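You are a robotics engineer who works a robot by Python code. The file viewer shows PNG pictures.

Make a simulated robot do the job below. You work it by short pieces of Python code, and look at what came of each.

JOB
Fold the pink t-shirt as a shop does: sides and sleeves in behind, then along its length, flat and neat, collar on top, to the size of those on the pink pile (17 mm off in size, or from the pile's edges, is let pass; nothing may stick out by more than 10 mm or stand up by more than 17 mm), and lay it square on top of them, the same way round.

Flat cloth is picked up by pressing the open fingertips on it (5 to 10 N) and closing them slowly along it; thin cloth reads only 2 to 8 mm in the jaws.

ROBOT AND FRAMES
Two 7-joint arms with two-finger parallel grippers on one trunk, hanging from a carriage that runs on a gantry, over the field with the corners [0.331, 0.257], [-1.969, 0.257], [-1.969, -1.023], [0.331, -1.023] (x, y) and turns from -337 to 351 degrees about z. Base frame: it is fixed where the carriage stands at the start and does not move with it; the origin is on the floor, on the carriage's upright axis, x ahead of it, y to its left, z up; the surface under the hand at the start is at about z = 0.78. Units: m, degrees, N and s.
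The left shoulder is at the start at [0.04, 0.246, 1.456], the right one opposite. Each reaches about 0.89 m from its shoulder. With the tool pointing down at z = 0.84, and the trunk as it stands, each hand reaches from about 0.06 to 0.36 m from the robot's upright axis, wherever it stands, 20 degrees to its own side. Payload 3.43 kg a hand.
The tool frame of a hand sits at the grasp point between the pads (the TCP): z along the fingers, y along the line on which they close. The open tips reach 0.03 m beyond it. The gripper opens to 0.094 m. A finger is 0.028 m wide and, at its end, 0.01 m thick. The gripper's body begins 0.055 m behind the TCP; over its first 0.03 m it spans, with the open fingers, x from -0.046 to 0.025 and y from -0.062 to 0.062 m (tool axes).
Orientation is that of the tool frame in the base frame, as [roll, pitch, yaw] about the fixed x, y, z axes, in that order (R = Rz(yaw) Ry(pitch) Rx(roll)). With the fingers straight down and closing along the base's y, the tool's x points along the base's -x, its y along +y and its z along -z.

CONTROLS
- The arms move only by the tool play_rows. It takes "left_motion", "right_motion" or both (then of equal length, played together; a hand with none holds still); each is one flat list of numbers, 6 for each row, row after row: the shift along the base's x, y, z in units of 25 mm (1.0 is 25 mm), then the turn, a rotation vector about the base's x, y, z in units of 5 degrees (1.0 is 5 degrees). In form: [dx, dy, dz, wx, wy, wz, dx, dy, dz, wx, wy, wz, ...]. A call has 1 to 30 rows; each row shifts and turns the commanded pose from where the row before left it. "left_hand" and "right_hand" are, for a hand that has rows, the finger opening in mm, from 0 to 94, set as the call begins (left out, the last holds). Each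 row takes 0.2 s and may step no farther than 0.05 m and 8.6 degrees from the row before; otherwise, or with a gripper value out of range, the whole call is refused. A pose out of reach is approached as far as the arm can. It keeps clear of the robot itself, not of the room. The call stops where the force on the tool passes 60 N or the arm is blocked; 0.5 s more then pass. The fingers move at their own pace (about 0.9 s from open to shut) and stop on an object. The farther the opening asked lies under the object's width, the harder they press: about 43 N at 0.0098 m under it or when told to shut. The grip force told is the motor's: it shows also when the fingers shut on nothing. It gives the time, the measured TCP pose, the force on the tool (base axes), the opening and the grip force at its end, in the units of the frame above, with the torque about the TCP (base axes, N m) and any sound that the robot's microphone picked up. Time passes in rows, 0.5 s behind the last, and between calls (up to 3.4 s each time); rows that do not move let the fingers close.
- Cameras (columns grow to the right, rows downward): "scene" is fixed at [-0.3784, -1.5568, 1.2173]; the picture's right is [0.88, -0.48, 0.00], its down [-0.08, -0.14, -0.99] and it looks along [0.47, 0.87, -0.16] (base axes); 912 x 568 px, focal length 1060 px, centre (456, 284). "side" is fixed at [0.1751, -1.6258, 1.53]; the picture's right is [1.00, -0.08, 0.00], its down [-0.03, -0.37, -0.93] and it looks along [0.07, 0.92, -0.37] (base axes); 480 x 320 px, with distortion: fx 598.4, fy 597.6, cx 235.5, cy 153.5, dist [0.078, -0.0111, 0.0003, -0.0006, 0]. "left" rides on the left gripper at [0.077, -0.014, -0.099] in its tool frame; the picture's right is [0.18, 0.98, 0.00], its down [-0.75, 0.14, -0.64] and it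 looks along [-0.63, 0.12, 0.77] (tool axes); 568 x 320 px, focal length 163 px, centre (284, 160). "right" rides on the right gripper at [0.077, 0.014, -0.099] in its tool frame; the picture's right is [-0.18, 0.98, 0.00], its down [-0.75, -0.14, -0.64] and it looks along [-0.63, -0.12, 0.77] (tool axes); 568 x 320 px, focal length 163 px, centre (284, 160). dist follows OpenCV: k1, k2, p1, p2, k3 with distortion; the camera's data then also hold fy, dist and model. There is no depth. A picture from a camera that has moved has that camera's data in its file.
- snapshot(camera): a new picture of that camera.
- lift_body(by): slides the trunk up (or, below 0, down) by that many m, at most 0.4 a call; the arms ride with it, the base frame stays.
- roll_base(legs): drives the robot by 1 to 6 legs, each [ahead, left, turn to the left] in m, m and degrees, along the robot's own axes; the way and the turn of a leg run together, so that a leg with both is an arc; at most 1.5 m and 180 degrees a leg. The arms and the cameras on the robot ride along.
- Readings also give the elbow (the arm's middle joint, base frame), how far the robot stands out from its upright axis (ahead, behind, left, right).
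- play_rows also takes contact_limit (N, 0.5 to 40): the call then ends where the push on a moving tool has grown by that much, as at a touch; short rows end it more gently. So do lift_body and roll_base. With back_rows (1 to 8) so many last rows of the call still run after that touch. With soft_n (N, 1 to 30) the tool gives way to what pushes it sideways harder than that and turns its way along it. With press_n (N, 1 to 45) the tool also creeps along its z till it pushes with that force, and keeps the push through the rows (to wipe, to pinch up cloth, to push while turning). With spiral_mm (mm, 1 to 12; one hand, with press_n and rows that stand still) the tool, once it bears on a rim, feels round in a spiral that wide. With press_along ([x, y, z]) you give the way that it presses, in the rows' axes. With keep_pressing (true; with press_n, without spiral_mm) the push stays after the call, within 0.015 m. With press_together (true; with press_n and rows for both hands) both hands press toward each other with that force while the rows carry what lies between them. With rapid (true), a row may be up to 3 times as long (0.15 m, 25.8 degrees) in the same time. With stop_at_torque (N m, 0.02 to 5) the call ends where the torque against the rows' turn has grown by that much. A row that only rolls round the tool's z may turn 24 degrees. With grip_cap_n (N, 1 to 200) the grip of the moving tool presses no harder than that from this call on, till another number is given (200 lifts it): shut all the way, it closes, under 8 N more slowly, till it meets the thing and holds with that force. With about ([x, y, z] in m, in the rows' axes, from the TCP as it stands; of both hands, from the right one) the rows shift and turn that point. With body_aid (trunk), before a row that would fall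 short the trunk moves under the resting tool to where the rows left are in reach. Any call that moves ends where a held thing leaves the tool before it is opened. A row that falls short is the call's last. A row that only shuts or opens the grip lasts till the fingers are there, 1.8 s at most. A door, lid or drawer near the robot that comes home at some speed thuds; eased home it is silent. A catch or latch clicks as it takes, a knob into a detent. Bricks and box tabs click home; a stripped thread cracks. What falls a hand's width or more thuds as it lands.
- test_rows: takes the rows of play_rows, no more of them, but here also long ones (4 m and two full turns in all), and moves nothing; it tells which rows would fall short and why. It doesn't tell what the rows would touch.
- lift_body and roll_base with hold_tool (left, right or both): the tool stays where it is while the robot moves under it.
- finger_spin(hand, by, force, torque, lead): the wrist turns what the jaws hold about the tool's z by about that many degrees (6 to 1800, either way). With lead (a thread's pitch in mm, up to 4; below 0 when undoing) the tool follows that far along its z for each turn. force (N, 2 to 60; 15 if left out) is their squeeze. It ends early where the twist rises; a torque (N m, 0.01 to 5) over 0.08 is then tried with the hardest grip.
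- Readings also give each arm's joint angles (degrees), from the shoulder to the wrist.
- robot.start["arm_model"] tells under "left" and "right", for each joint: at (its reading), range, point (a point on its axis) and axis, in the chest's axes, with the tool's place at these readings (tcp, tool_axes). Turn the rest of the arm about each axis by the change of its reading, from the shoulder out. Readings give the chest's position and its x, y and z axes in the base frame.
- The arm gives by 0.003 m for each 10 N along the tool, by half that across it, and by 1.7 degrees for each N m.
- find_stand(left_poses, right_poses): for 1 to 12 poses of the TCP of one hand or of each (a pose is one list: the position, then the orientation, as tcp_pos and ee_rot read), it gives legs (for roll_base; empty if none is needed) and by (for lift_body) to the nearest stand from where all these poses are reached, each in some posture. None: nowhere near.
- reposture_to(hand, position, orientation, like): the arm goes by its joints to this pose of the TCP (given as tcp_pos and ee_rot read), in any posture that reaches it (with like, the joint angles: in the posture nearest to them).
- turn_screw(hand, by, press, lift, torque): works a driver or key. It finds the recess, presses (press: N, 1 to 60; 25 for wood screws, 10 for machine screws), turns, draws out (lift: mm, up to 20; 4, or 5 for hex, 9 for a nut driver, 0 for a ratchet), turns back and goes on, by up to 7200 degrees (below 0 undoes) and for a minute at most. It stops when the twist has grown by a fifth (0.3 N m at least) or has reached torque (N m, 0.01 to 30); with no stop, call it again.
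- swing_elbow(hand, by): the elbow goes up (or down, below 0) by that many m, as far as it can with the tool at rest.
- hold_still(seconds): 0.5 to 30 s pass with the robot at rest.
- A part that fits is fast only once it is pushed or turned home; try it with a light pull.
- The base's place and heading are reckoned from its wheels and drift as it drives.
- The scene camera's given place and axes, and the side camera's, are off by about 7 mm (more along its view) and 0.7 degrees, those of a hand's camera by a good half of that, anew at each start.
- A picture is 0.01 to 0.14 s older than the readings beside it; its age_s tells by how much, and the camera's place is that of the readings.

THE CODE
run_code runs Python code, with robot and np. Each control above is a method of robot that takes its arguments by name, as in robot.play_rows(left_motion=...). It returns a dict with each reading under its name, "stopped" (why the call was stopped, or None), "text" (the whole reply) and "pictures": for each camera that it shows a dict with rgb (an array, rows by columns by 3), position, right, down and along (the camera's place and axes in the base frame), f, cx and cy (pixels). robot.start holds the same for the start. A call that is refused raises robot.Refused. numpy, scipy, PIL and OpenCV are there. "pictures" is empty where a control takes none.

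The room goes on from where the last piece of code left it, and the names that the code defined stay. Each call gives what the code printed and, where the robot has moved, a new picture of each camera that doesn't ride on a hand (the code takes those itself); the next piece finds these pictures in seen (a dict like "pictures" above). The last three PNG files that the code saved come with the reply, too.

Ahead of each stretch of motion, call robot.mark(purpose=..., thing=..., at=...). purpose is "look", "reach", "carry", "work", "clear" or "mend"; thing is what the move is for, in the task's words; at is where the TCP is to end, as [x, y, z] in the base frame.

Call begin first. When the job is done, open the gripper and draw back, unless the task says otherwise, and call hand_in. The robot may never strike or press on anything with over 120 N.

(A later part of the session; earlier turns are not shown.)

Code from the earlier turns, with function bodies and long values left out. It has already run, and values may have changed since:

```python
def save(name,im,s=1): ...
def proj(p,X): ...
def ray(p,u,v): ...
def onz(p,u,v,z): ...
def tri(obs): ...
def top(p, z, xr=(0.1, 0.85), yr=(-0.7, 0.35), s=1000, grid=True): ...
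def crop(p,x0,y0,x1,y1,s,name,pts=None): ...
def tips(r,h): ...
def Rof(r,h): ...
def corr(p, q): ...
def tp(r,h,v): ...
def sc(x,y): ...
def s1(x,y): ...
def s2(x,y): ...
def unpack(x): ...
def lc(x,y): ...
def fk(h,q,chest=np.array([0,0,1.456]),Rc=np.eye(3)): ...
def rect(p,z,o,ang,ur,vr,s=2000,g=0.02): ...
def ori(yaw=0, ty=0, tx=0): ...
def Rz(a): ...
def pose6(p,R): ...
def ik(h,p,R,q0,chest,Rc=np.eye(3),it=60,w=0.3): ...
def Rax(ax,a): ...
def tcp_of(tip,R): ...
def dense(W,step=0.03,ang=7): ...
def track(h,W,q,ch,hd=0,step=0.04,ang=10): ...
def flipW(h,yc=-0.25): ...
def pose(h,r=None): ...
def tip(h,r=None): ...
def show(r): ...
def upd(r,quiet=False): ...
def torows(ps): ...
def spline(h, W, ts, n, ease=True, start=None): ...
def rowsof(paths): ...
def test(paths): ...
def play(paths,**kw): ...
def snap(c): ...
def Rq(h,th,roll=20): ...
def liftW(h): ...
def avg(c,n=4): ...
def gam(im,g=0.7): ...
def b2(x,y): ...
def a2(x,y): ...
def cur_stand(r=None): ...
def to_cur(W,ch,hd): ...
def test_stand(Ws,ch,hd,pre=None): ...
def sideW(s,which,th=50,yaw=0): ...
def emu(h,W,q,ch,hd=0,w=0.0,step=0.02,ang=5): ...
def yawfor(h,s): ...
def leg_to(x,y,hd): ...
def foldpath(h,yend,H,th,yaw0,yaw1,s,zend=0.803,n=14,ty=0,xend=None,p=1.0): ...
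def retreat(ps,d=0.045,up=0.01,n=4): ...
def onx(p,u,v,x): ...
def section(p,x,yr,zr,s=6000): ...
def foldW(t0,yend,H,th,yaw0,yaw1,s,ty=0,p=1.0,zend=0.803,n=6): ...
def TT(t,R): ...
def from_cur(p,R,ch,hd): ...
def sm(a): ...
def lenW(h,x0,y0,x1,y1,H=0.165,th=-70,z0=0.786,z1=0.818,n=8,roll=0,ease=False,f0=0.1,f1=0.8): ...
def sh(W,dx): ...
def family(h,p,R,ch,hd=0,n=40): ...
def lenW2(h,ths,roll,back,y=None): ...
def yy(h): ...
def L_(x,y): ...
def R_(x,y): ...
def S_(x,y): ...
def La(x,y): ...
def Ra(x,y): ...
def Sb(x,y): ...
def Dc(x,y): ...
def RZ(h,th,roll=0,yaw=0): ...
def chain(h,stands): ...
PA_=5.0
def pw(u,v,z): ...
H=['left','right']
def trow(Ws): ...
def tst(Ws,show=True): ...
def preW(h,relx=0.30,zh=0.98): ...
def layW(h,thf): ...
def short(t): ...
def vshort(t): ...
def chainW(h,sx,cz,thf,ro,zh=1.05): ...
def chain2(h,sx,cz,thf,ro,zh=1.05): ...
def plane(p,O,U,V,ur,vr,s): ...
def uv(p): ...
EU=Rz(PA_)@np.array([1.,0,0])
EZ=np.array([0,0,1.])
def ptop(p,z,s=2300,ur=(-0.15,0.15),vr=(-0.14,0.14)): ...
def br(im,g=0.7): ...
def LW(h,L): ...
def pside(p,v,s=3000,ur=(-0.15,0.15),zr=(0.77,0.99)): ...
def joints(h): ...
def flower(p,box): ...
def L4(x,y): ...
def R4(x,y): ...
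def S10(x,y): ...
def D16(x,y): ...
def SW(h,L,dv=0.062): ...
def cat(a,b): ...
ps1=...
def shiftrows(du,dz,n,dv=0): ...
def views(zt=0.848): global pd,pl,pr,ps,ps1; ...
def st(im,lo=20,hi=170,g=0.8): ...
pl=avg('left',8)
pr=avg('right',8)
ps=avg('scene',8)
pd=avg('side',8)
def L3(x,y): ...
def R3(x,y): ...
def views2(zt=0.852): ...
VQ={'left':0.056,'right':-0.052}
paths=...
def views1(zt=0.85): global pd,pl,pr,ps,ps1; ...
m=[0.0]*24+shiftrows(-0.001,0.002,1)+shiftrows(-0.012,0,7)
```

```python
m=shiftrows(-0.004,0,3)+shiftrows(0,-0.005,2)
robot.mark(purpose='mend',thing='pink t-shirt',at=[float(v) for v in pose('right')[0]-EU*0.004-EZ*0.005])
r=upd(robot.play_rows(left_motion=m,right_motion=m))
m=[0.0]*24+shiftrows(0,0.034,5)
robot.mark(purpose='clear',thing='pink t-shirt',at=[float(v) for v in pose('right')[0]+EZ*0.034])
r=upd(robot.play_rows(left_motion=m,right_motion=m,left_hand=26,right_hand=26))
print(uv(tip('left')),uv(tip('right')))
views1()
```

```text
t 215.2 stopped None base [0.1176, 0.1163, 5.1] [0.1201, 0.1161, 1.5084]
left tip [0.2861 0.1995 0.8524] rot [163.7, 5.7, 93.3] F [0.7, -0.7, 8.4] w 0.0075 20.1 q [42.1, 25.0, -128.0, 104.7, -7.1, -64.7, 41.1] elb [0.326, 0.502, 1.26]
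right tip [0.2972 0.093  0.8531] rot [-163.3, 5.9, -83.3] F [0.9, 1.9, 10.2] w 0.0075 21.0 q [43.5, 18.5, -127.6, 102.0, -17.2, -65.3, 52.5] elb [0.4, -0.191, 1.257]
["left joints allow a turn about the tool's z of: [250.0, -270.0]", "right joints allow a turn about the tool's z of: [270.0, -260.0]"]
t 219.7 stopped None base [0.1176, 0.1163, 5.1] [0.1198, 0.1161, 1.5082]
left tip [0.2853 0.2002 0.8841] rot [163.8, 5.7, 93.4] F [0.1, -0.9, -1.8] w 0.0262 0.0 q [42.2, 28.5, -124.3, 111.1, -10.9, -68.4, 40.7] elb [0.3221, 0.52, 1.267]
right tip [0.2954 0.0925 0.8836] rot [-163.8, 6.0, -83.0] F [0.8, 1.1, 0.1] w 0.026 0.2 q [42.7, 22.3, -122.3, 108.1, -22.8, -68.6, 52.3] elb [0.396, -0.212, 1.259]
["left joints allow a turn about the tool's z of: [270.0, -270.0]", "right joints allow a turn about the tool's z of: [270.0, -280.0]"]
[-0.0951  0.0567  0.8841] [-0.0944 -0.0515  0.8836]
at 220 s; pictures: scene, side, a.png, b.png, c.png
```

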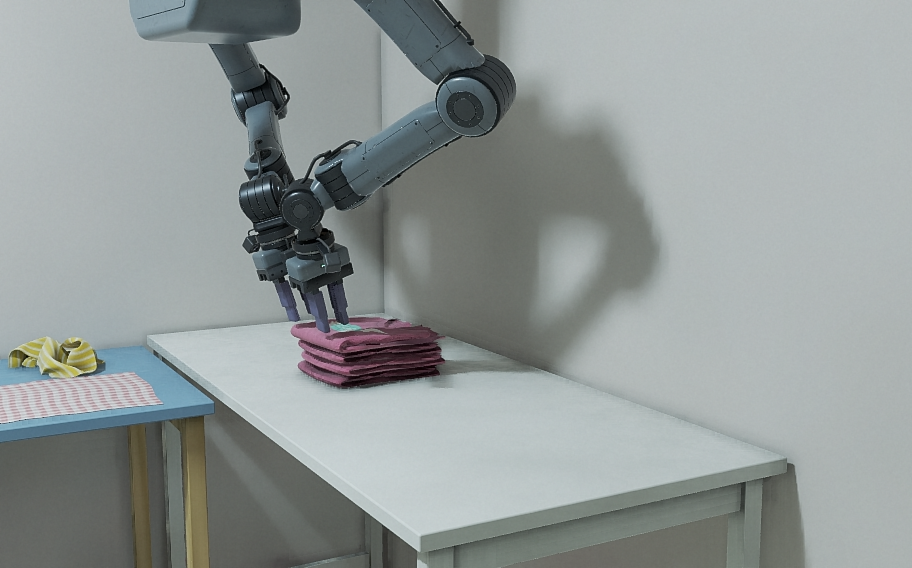

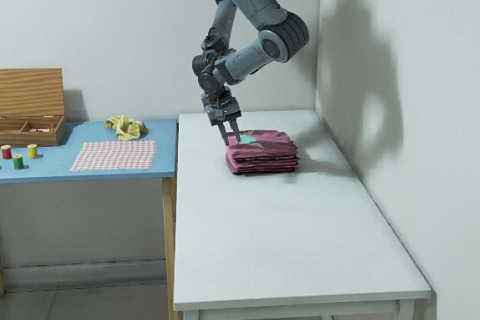

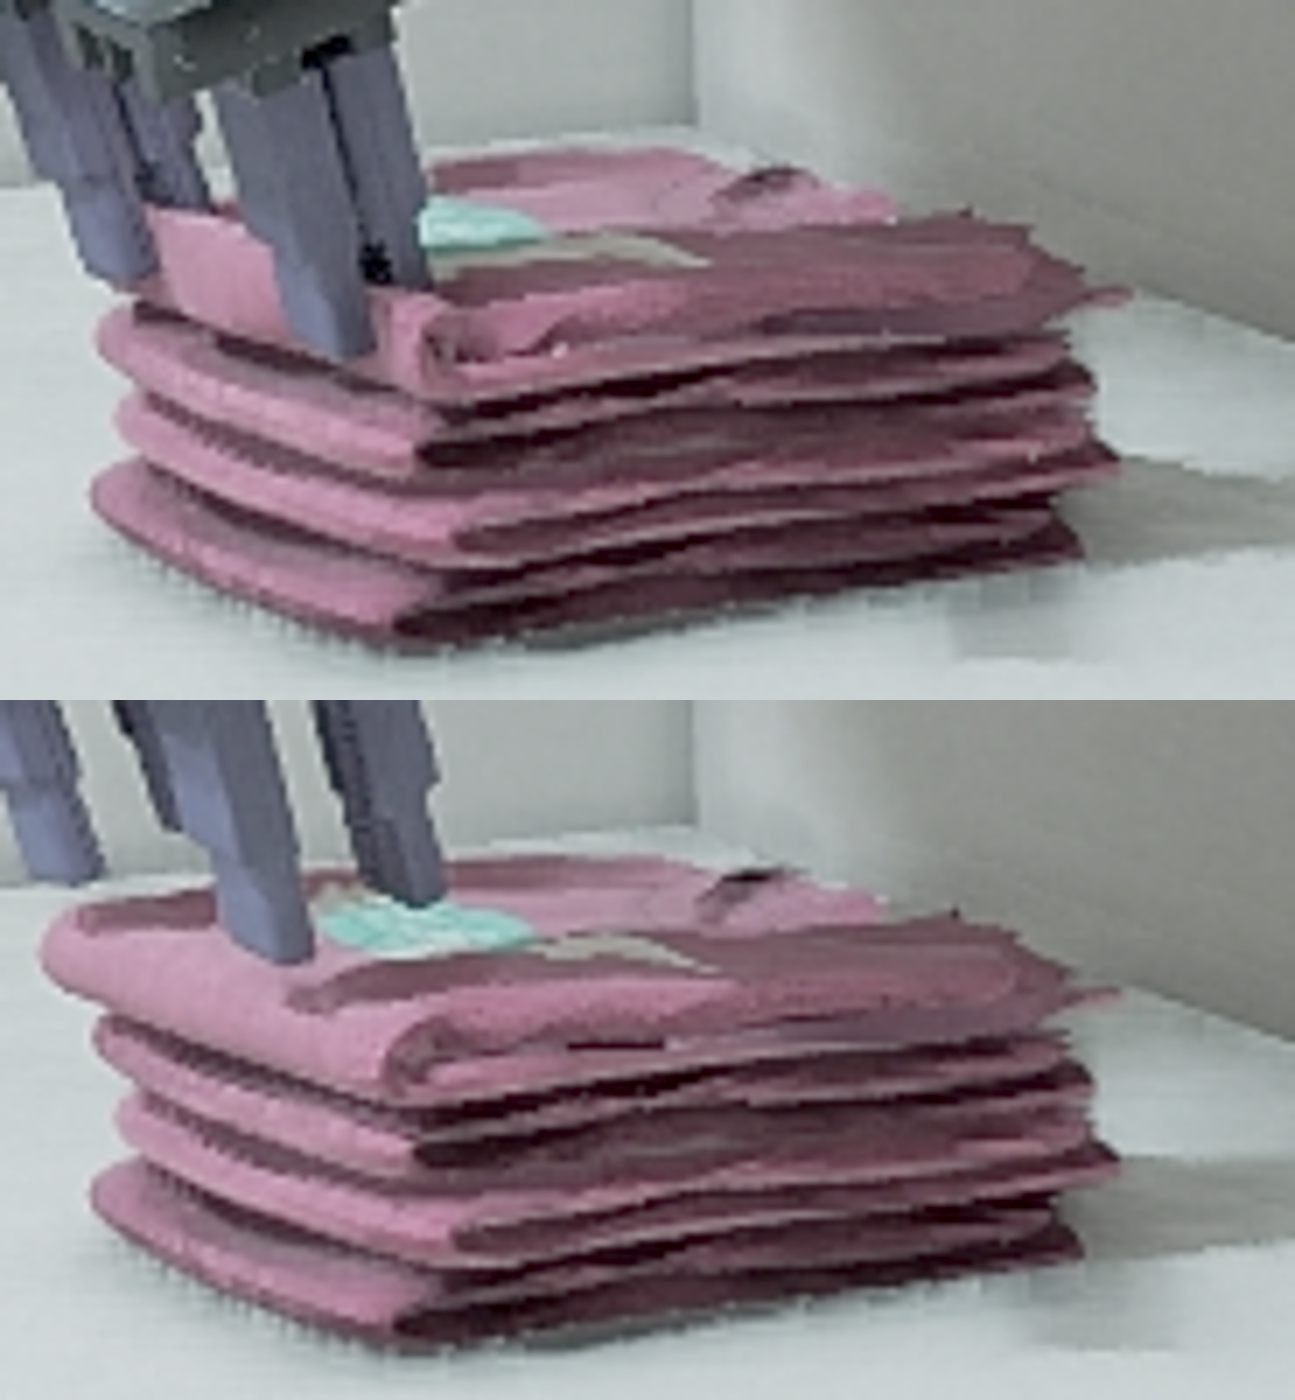

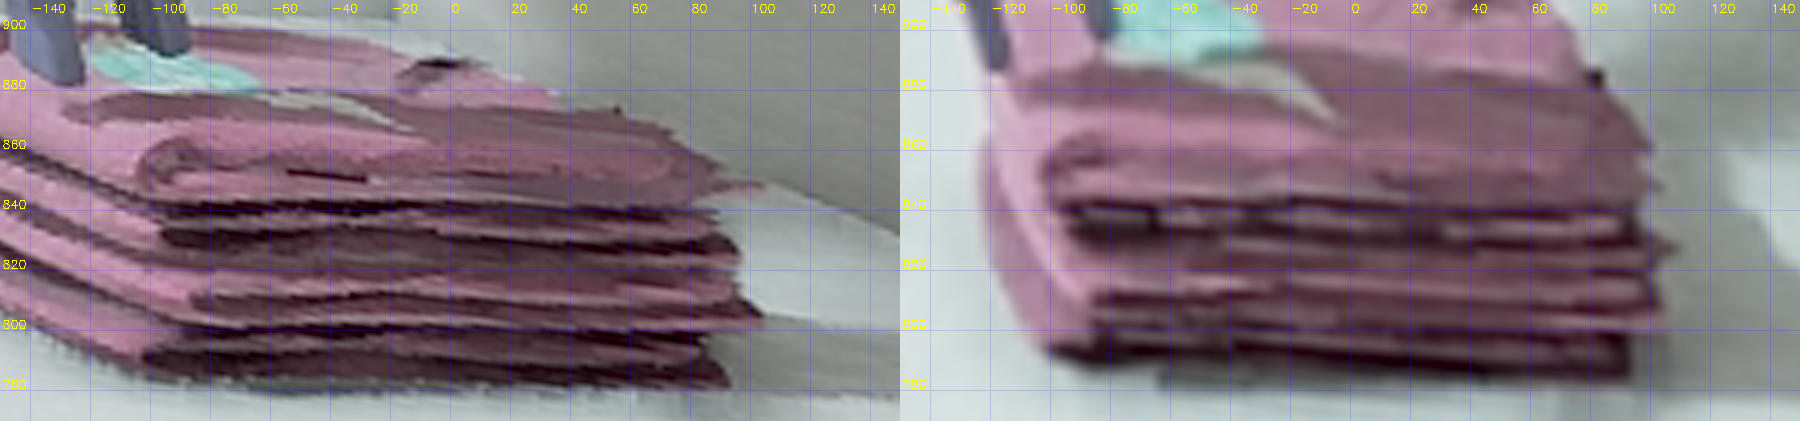

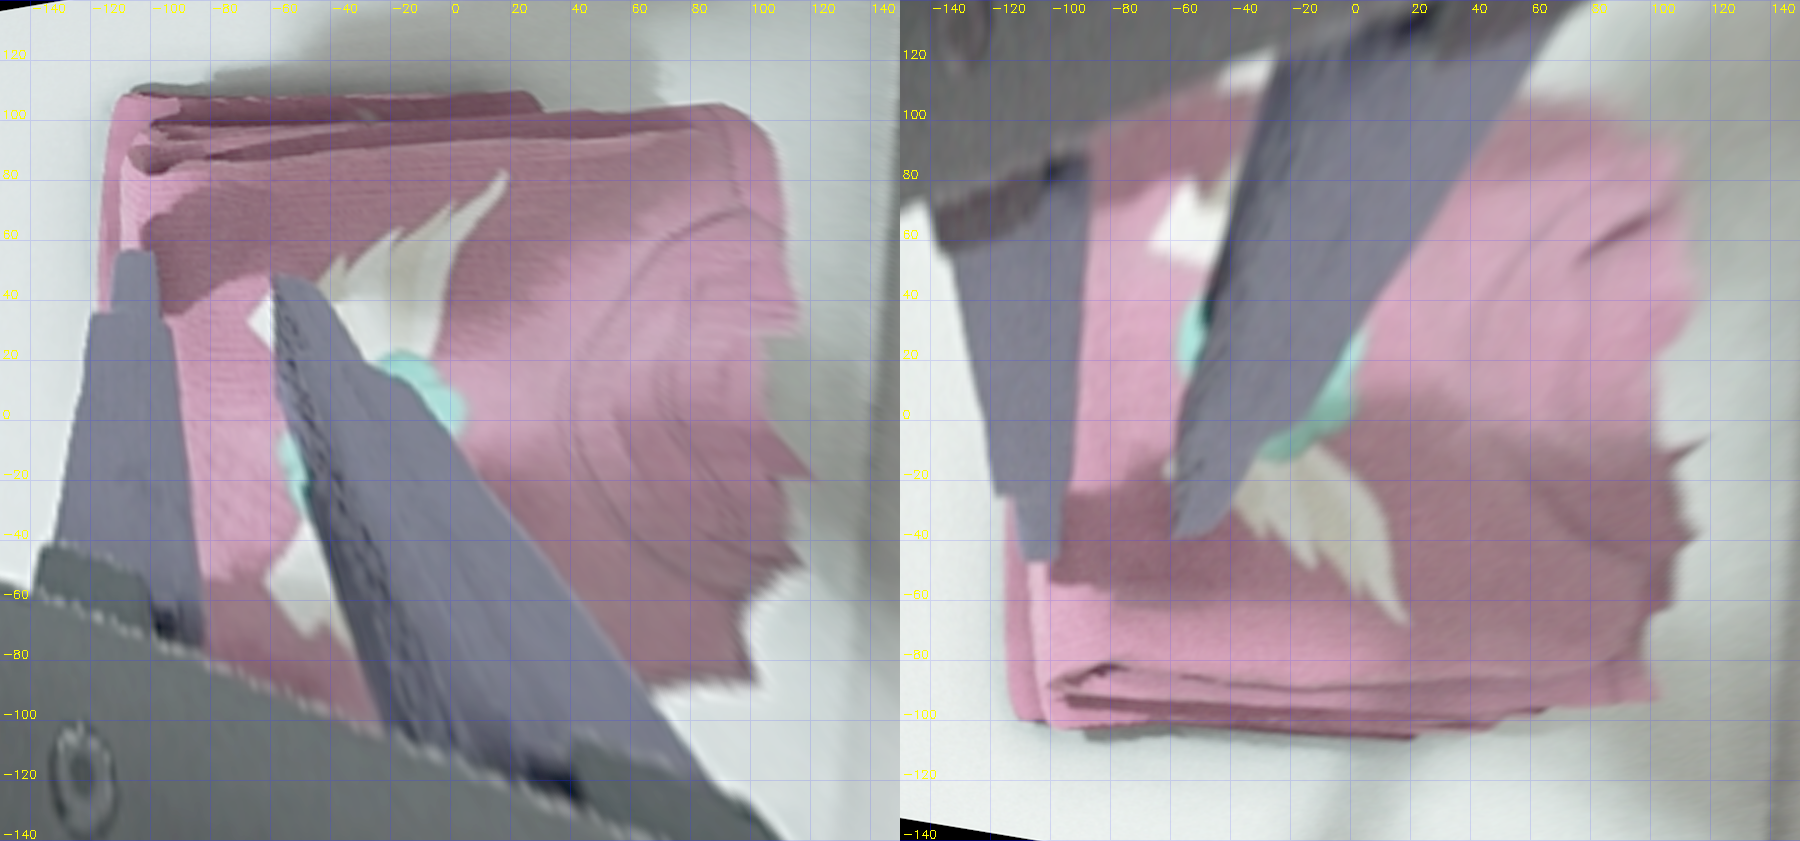

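```python
paths={'left':spline('left',[(pw(-0.04,0.10,0.925),RZ('left',-6,7,PA_)),(pw(0.02,0.13,0.95),RZ('left',2,8,PA_))],[0.5,1],14),
       'right':spline('right',[(pw(-0.02,-0.025,0.900),RZ('right',-5,4,PA_)),(pw(0.044,0.005,0.884),RZ('right',6,2,PA_)),(pw(0.048,0.008,0.857),RZ('right',6,2,PA_))],[0.38,0.72,1],14)}
if test(paths):
    robot.mark(purpose='reach',thing='pink t-shirt',at=[float(v) for v in paths['right'][-1][0]])
    r=play(paths,left_hand=80,right_hand=32,grip_cap_n=200)
    print(uv(tip('left')),uv(tip('right')))
    views2(0.850)
    print(uv(pl['position']),uv(pr['position']))
```

```text
every row is in reach
t 223.0 stopped None base [0.1176, 0.1163, 5.1] [0.1197, 0.1161, 1.5085]
left tip [0.3936 0.283  0.9503] rot [-177.6, 7.8, 95.4] F [-1.5, -0.8, 0.0] w 0.0797 0.1 q [47.6, 43.0, -91.6, 110.5, -62.4, -33.0, 56.9] elb [0.318, 0.589, 1.326]
right tip [0.4321 0.1643 0.8574] rot [174.0, 2.1, -85.2] F [-1.0, 0.6, 0.3] w 0.032 0.1 q [38.5, 5.9, -83.4, 66.2, -66.3, -39.2, 47.9] elb [0.395, -0.112, 1.245]
["left joints allow a turn about the tool's z of: [250.0, -120.0]", "right joints allow a turn about the tool's z of: [250.0, -260.0]"]
[0.02   0.1298 0.9503] [0.048  0.0082 0.8574]
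[0.0067 0.2245 1.0672] [ 0.0471 -0.0765  0.9852]
at 223 s; pictures: scene, side, a.png, c.png, b.png
```

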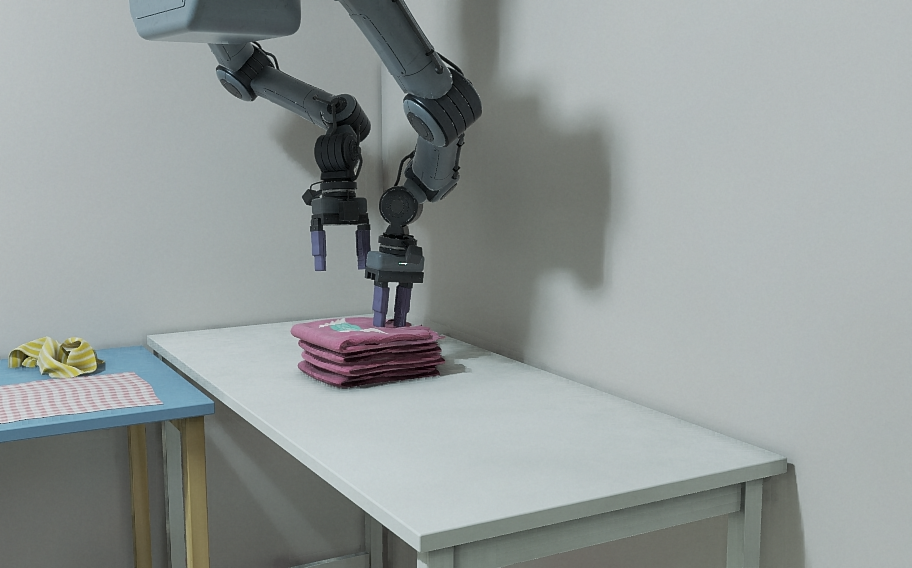

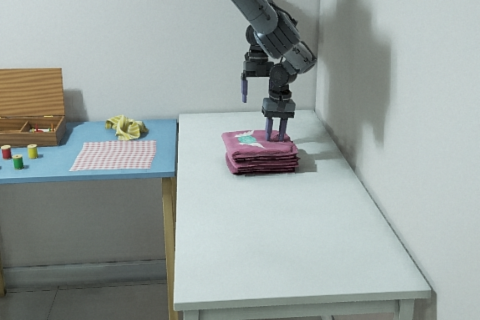

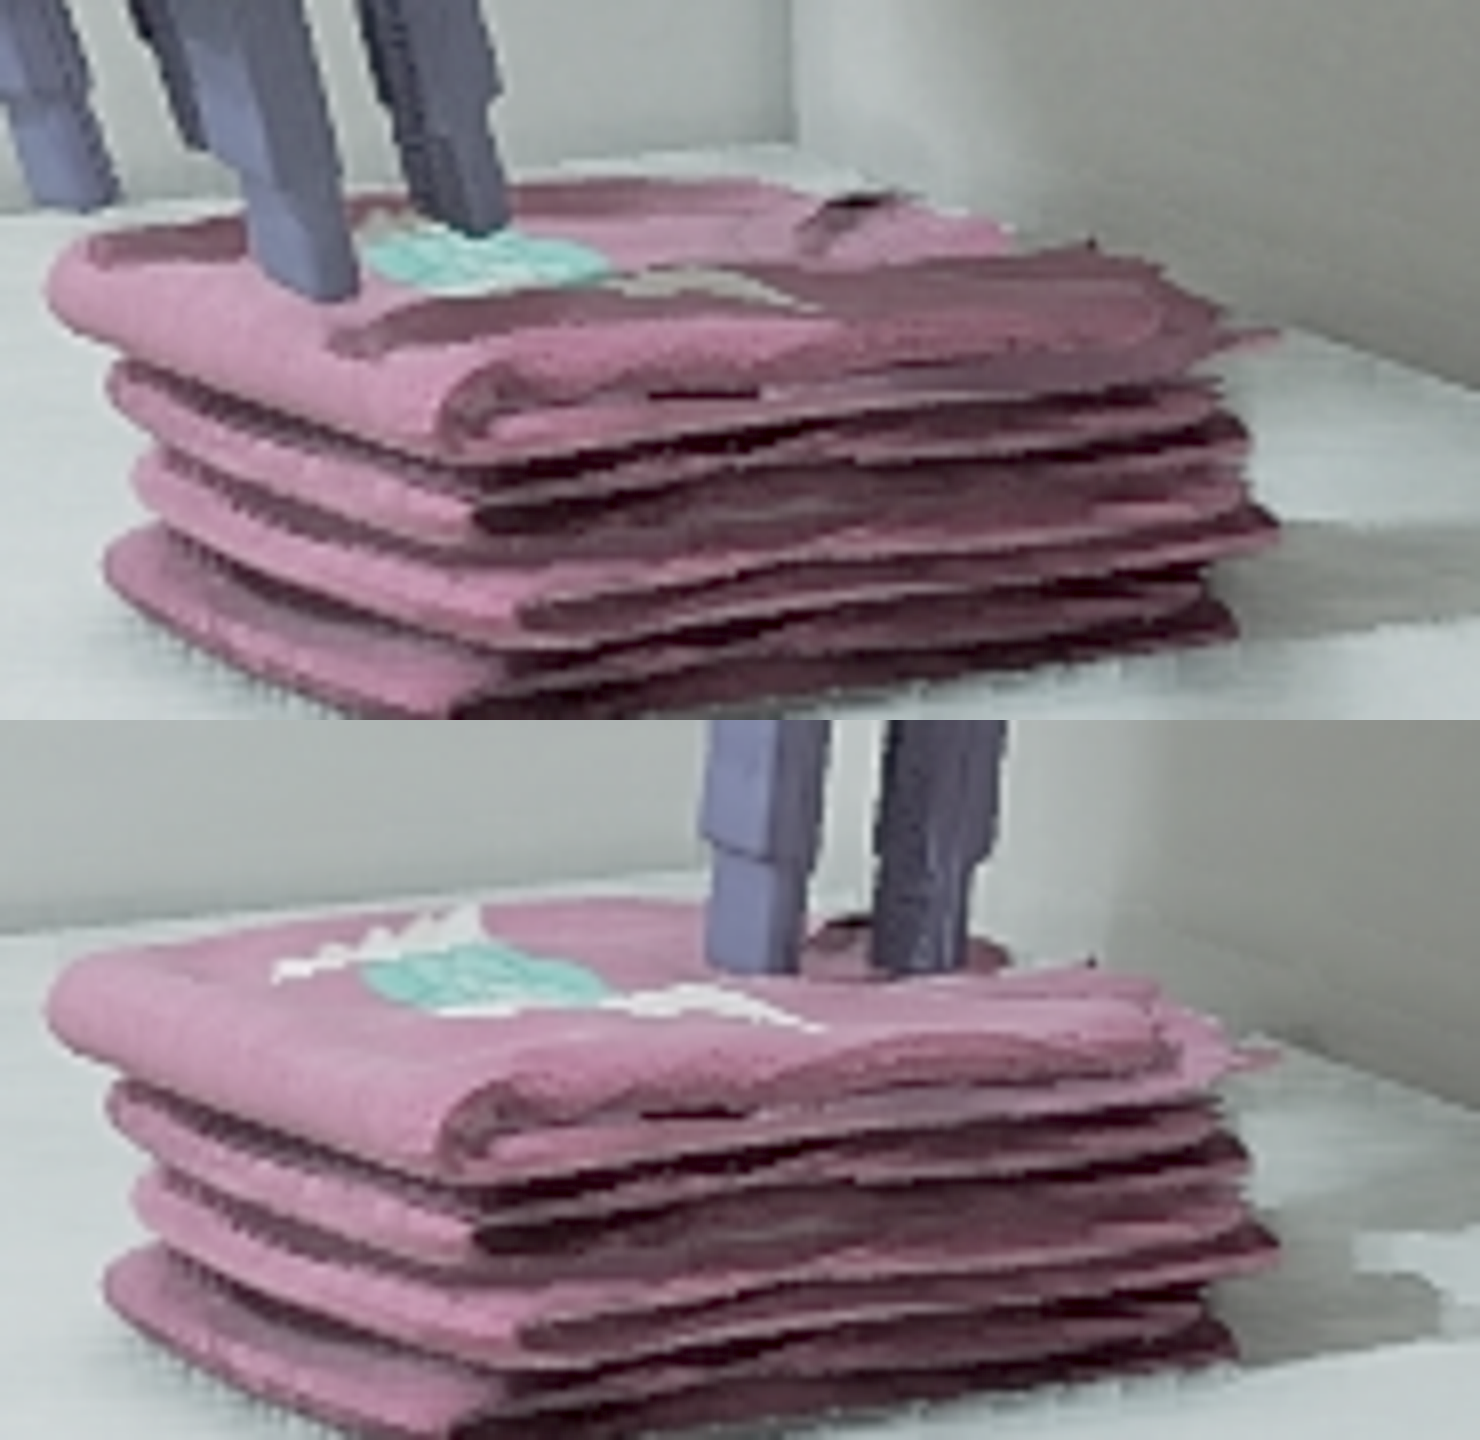

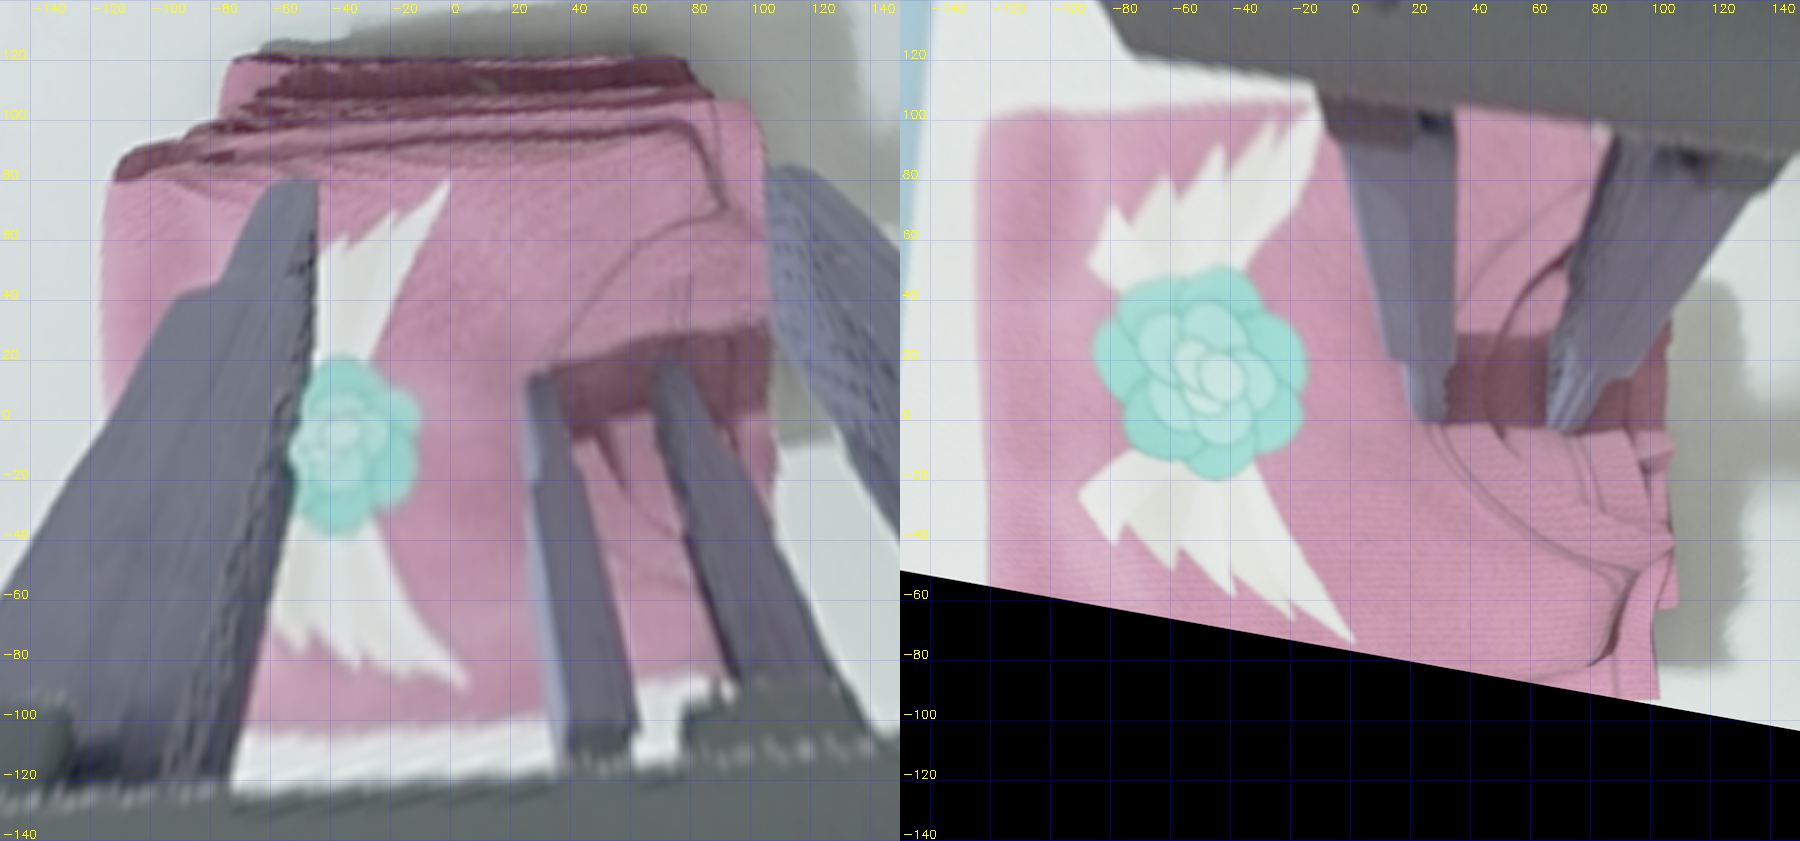

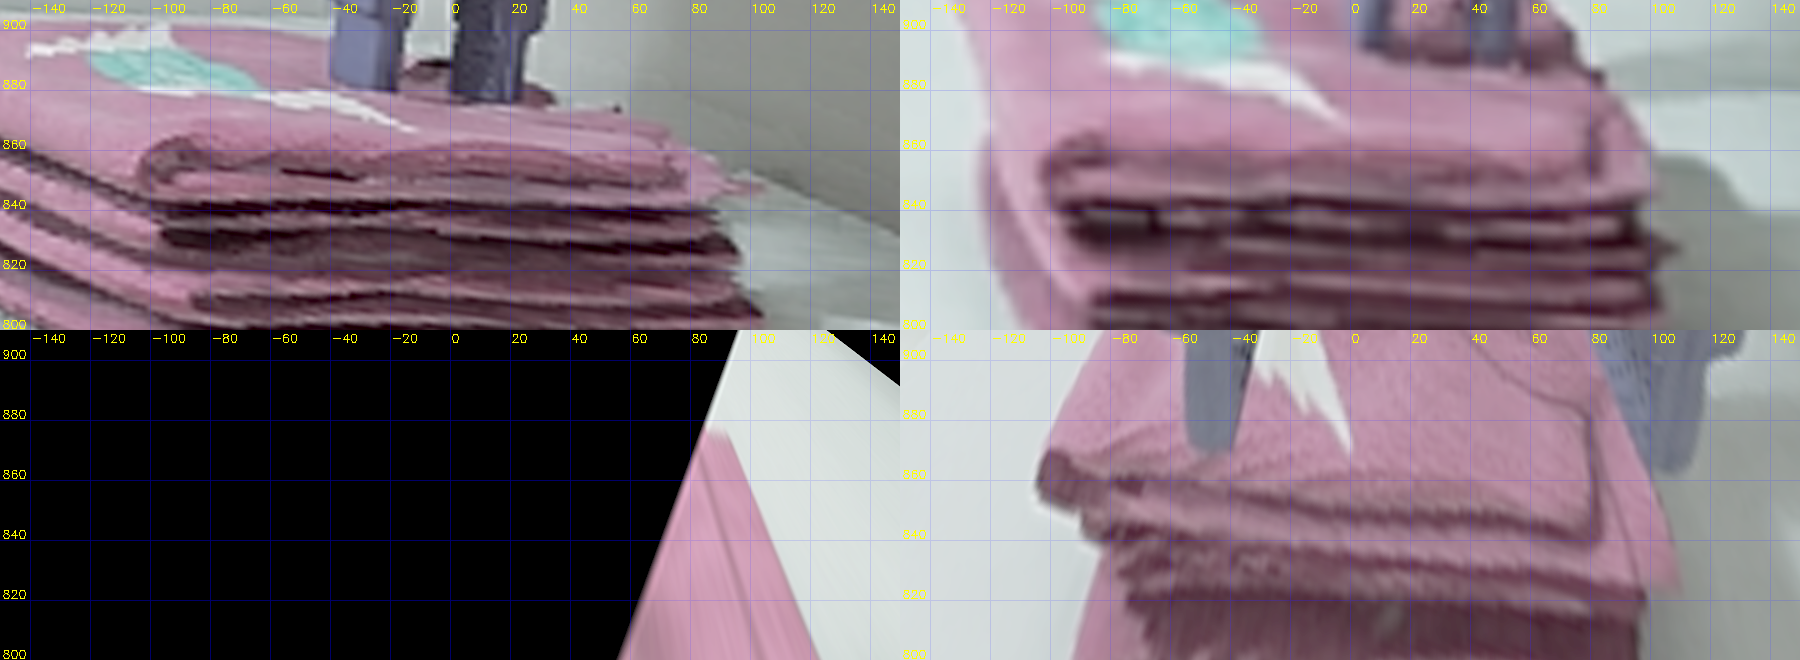

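```python
print(uv(tip('right')), uv(tip('left')))
views1()
```

```text
[0.048  0.0082 0.8574] [0.02   0.1298 0.9503]
at 223 s; pictures: a.png, b.png, c.png
```

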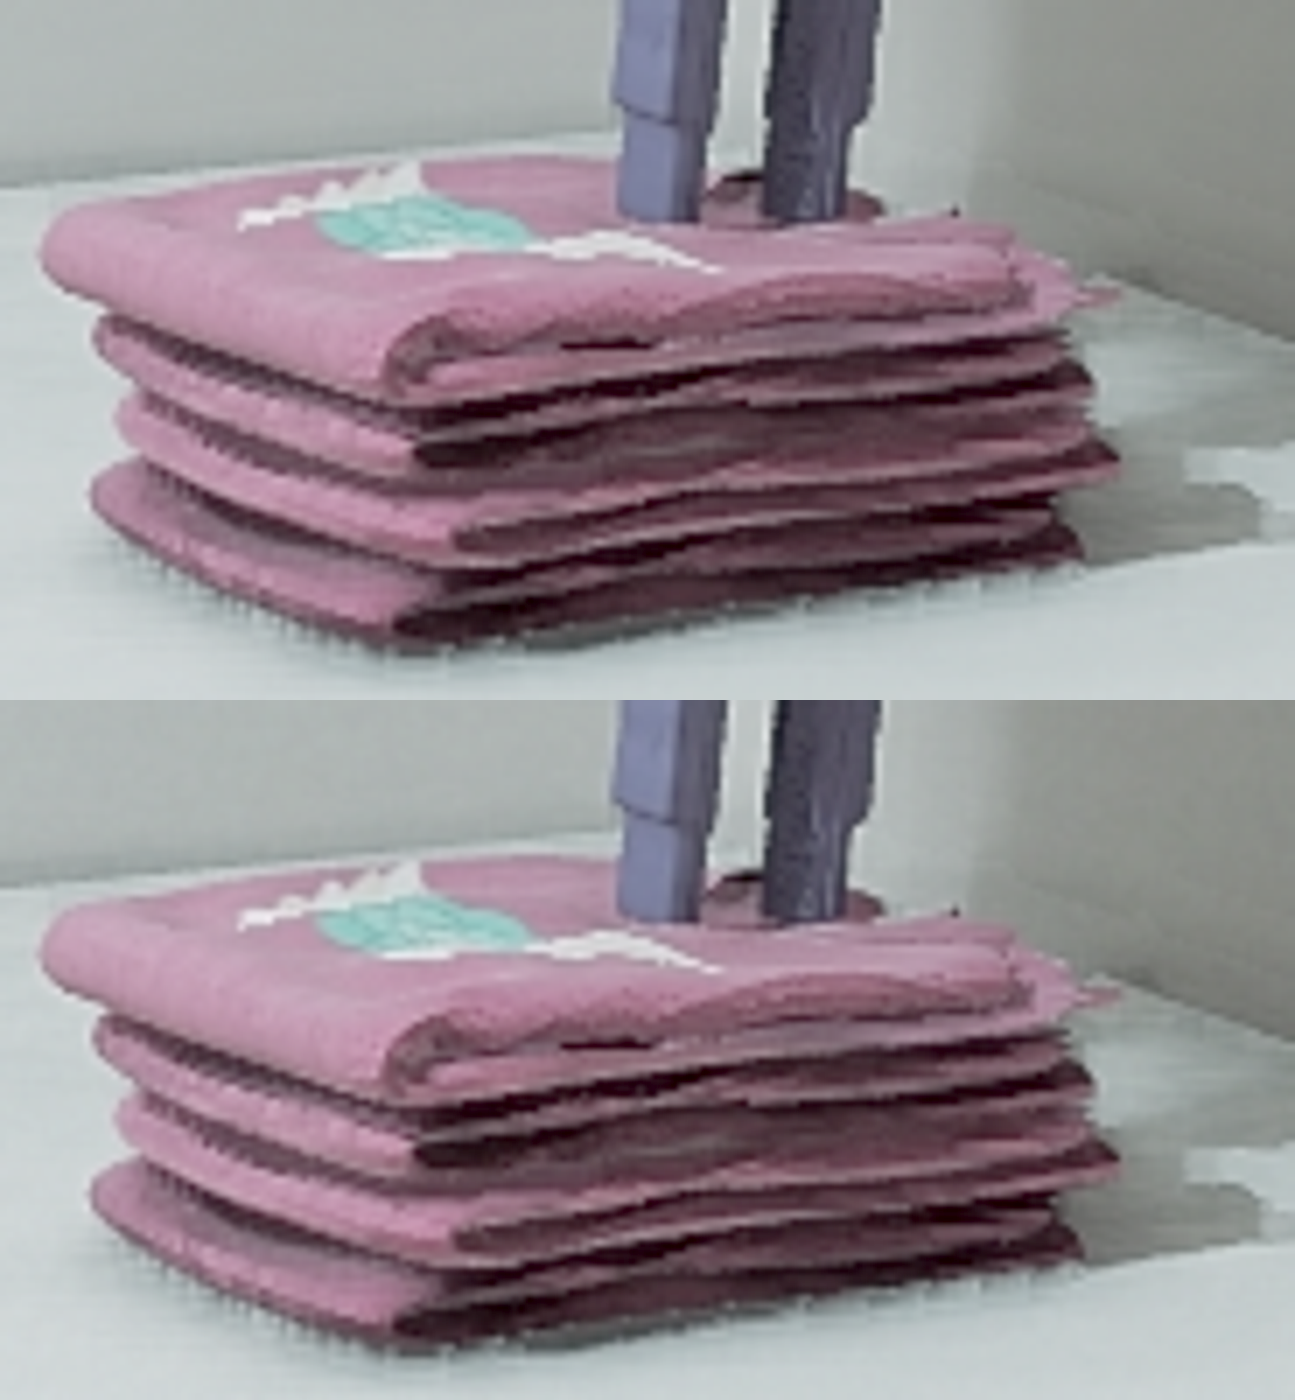

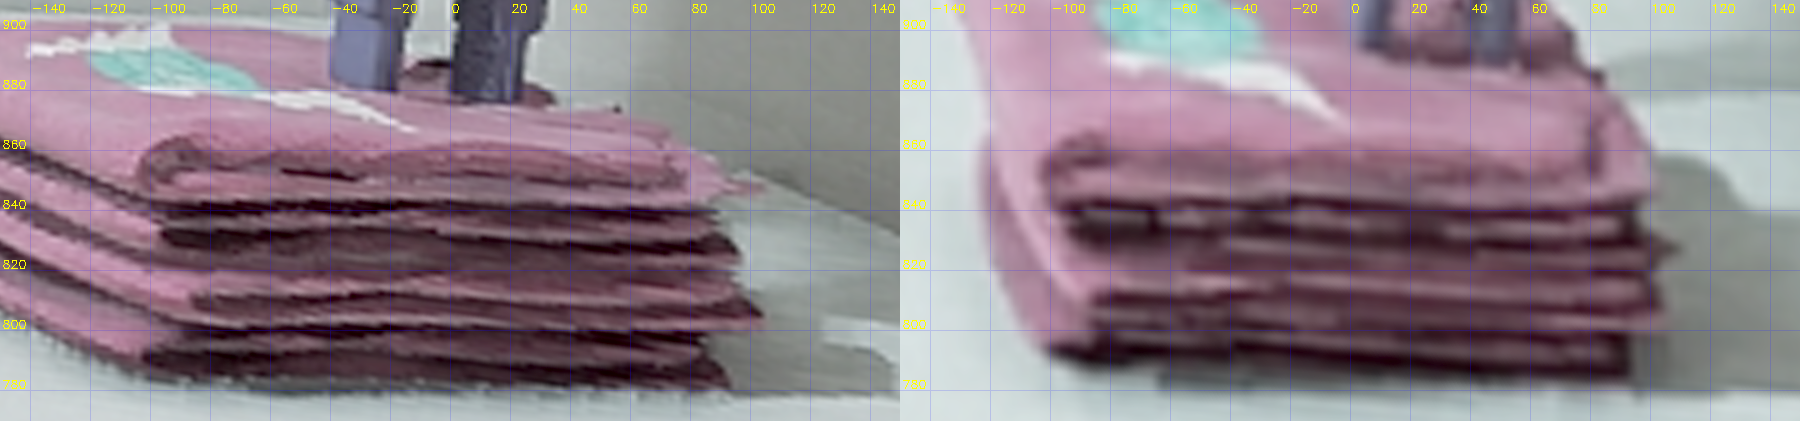

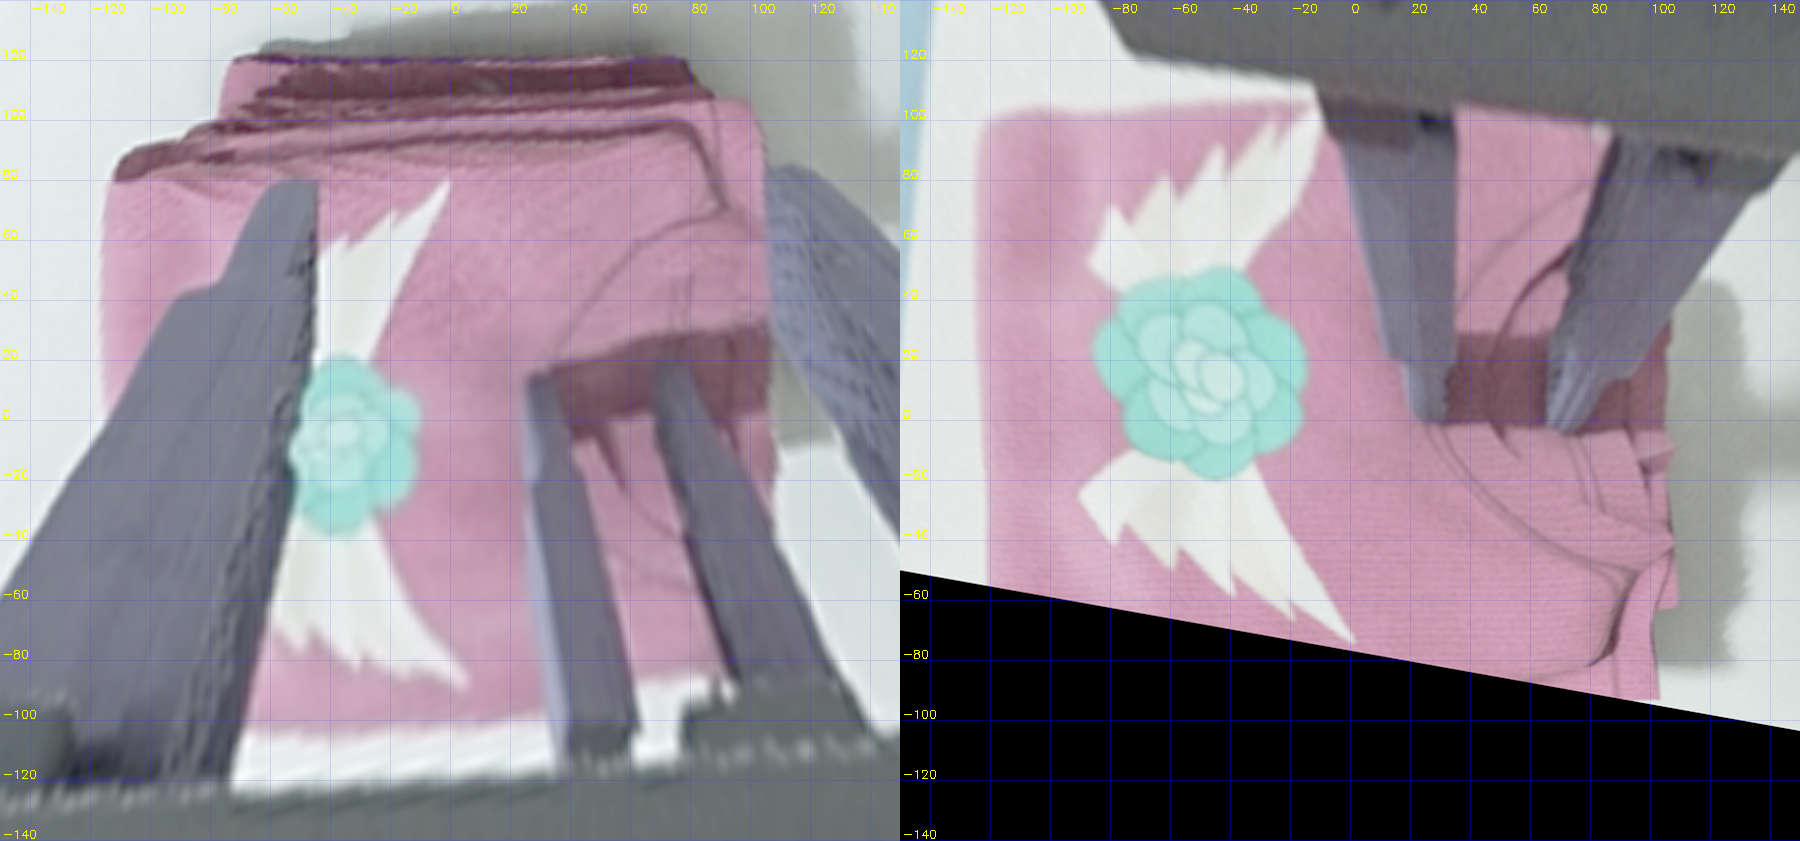

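```python
robot.mark(purpose='work',thing='pink t-shirt',at=[float(x) for x in pw(0.059,0.006,0.885)])
r=upd(robot.play_rows(right_motion=[0.0]*30+shiftrows(0.011,0,7,dv=-0.002), press_n=5.5, press_along=[0,0,-1]))
print(uv(tip('right')))
views1()
```

```text
t 225.7 stopped None base [0.1176, 0.1163, 5.1] [0.1195, 0.1161, 1.5085]
left tip [0.3929 0.283  0.9499] rot [-177.6, 7.8, 95.4] F [-1.0, -0.8, 0.3] w 0.0797 0.1 q [47.5, 43.1, -91.6, 110.6, -62.3, -33.1, 56.8] elb [0.318, 0.589, 1.326]
right tip [0.4404 0.1642 0.8493] rot [173.5, 1.8, -85.1] F [-4.7, -0.2, 6.0] w 0.0316 0.0 q [39.0, 4.5, -83.5, 62.0, -65.2, -37.8, 45.4] elb [0.396, -0.103, 1.246]
["right joints allow a turn about the tool's z of: [240.0, -260.0]"]
[0.0563 0.0074 0.8493]
at 228 s; pictures: scene, side, a.png, b.png, c.png
```

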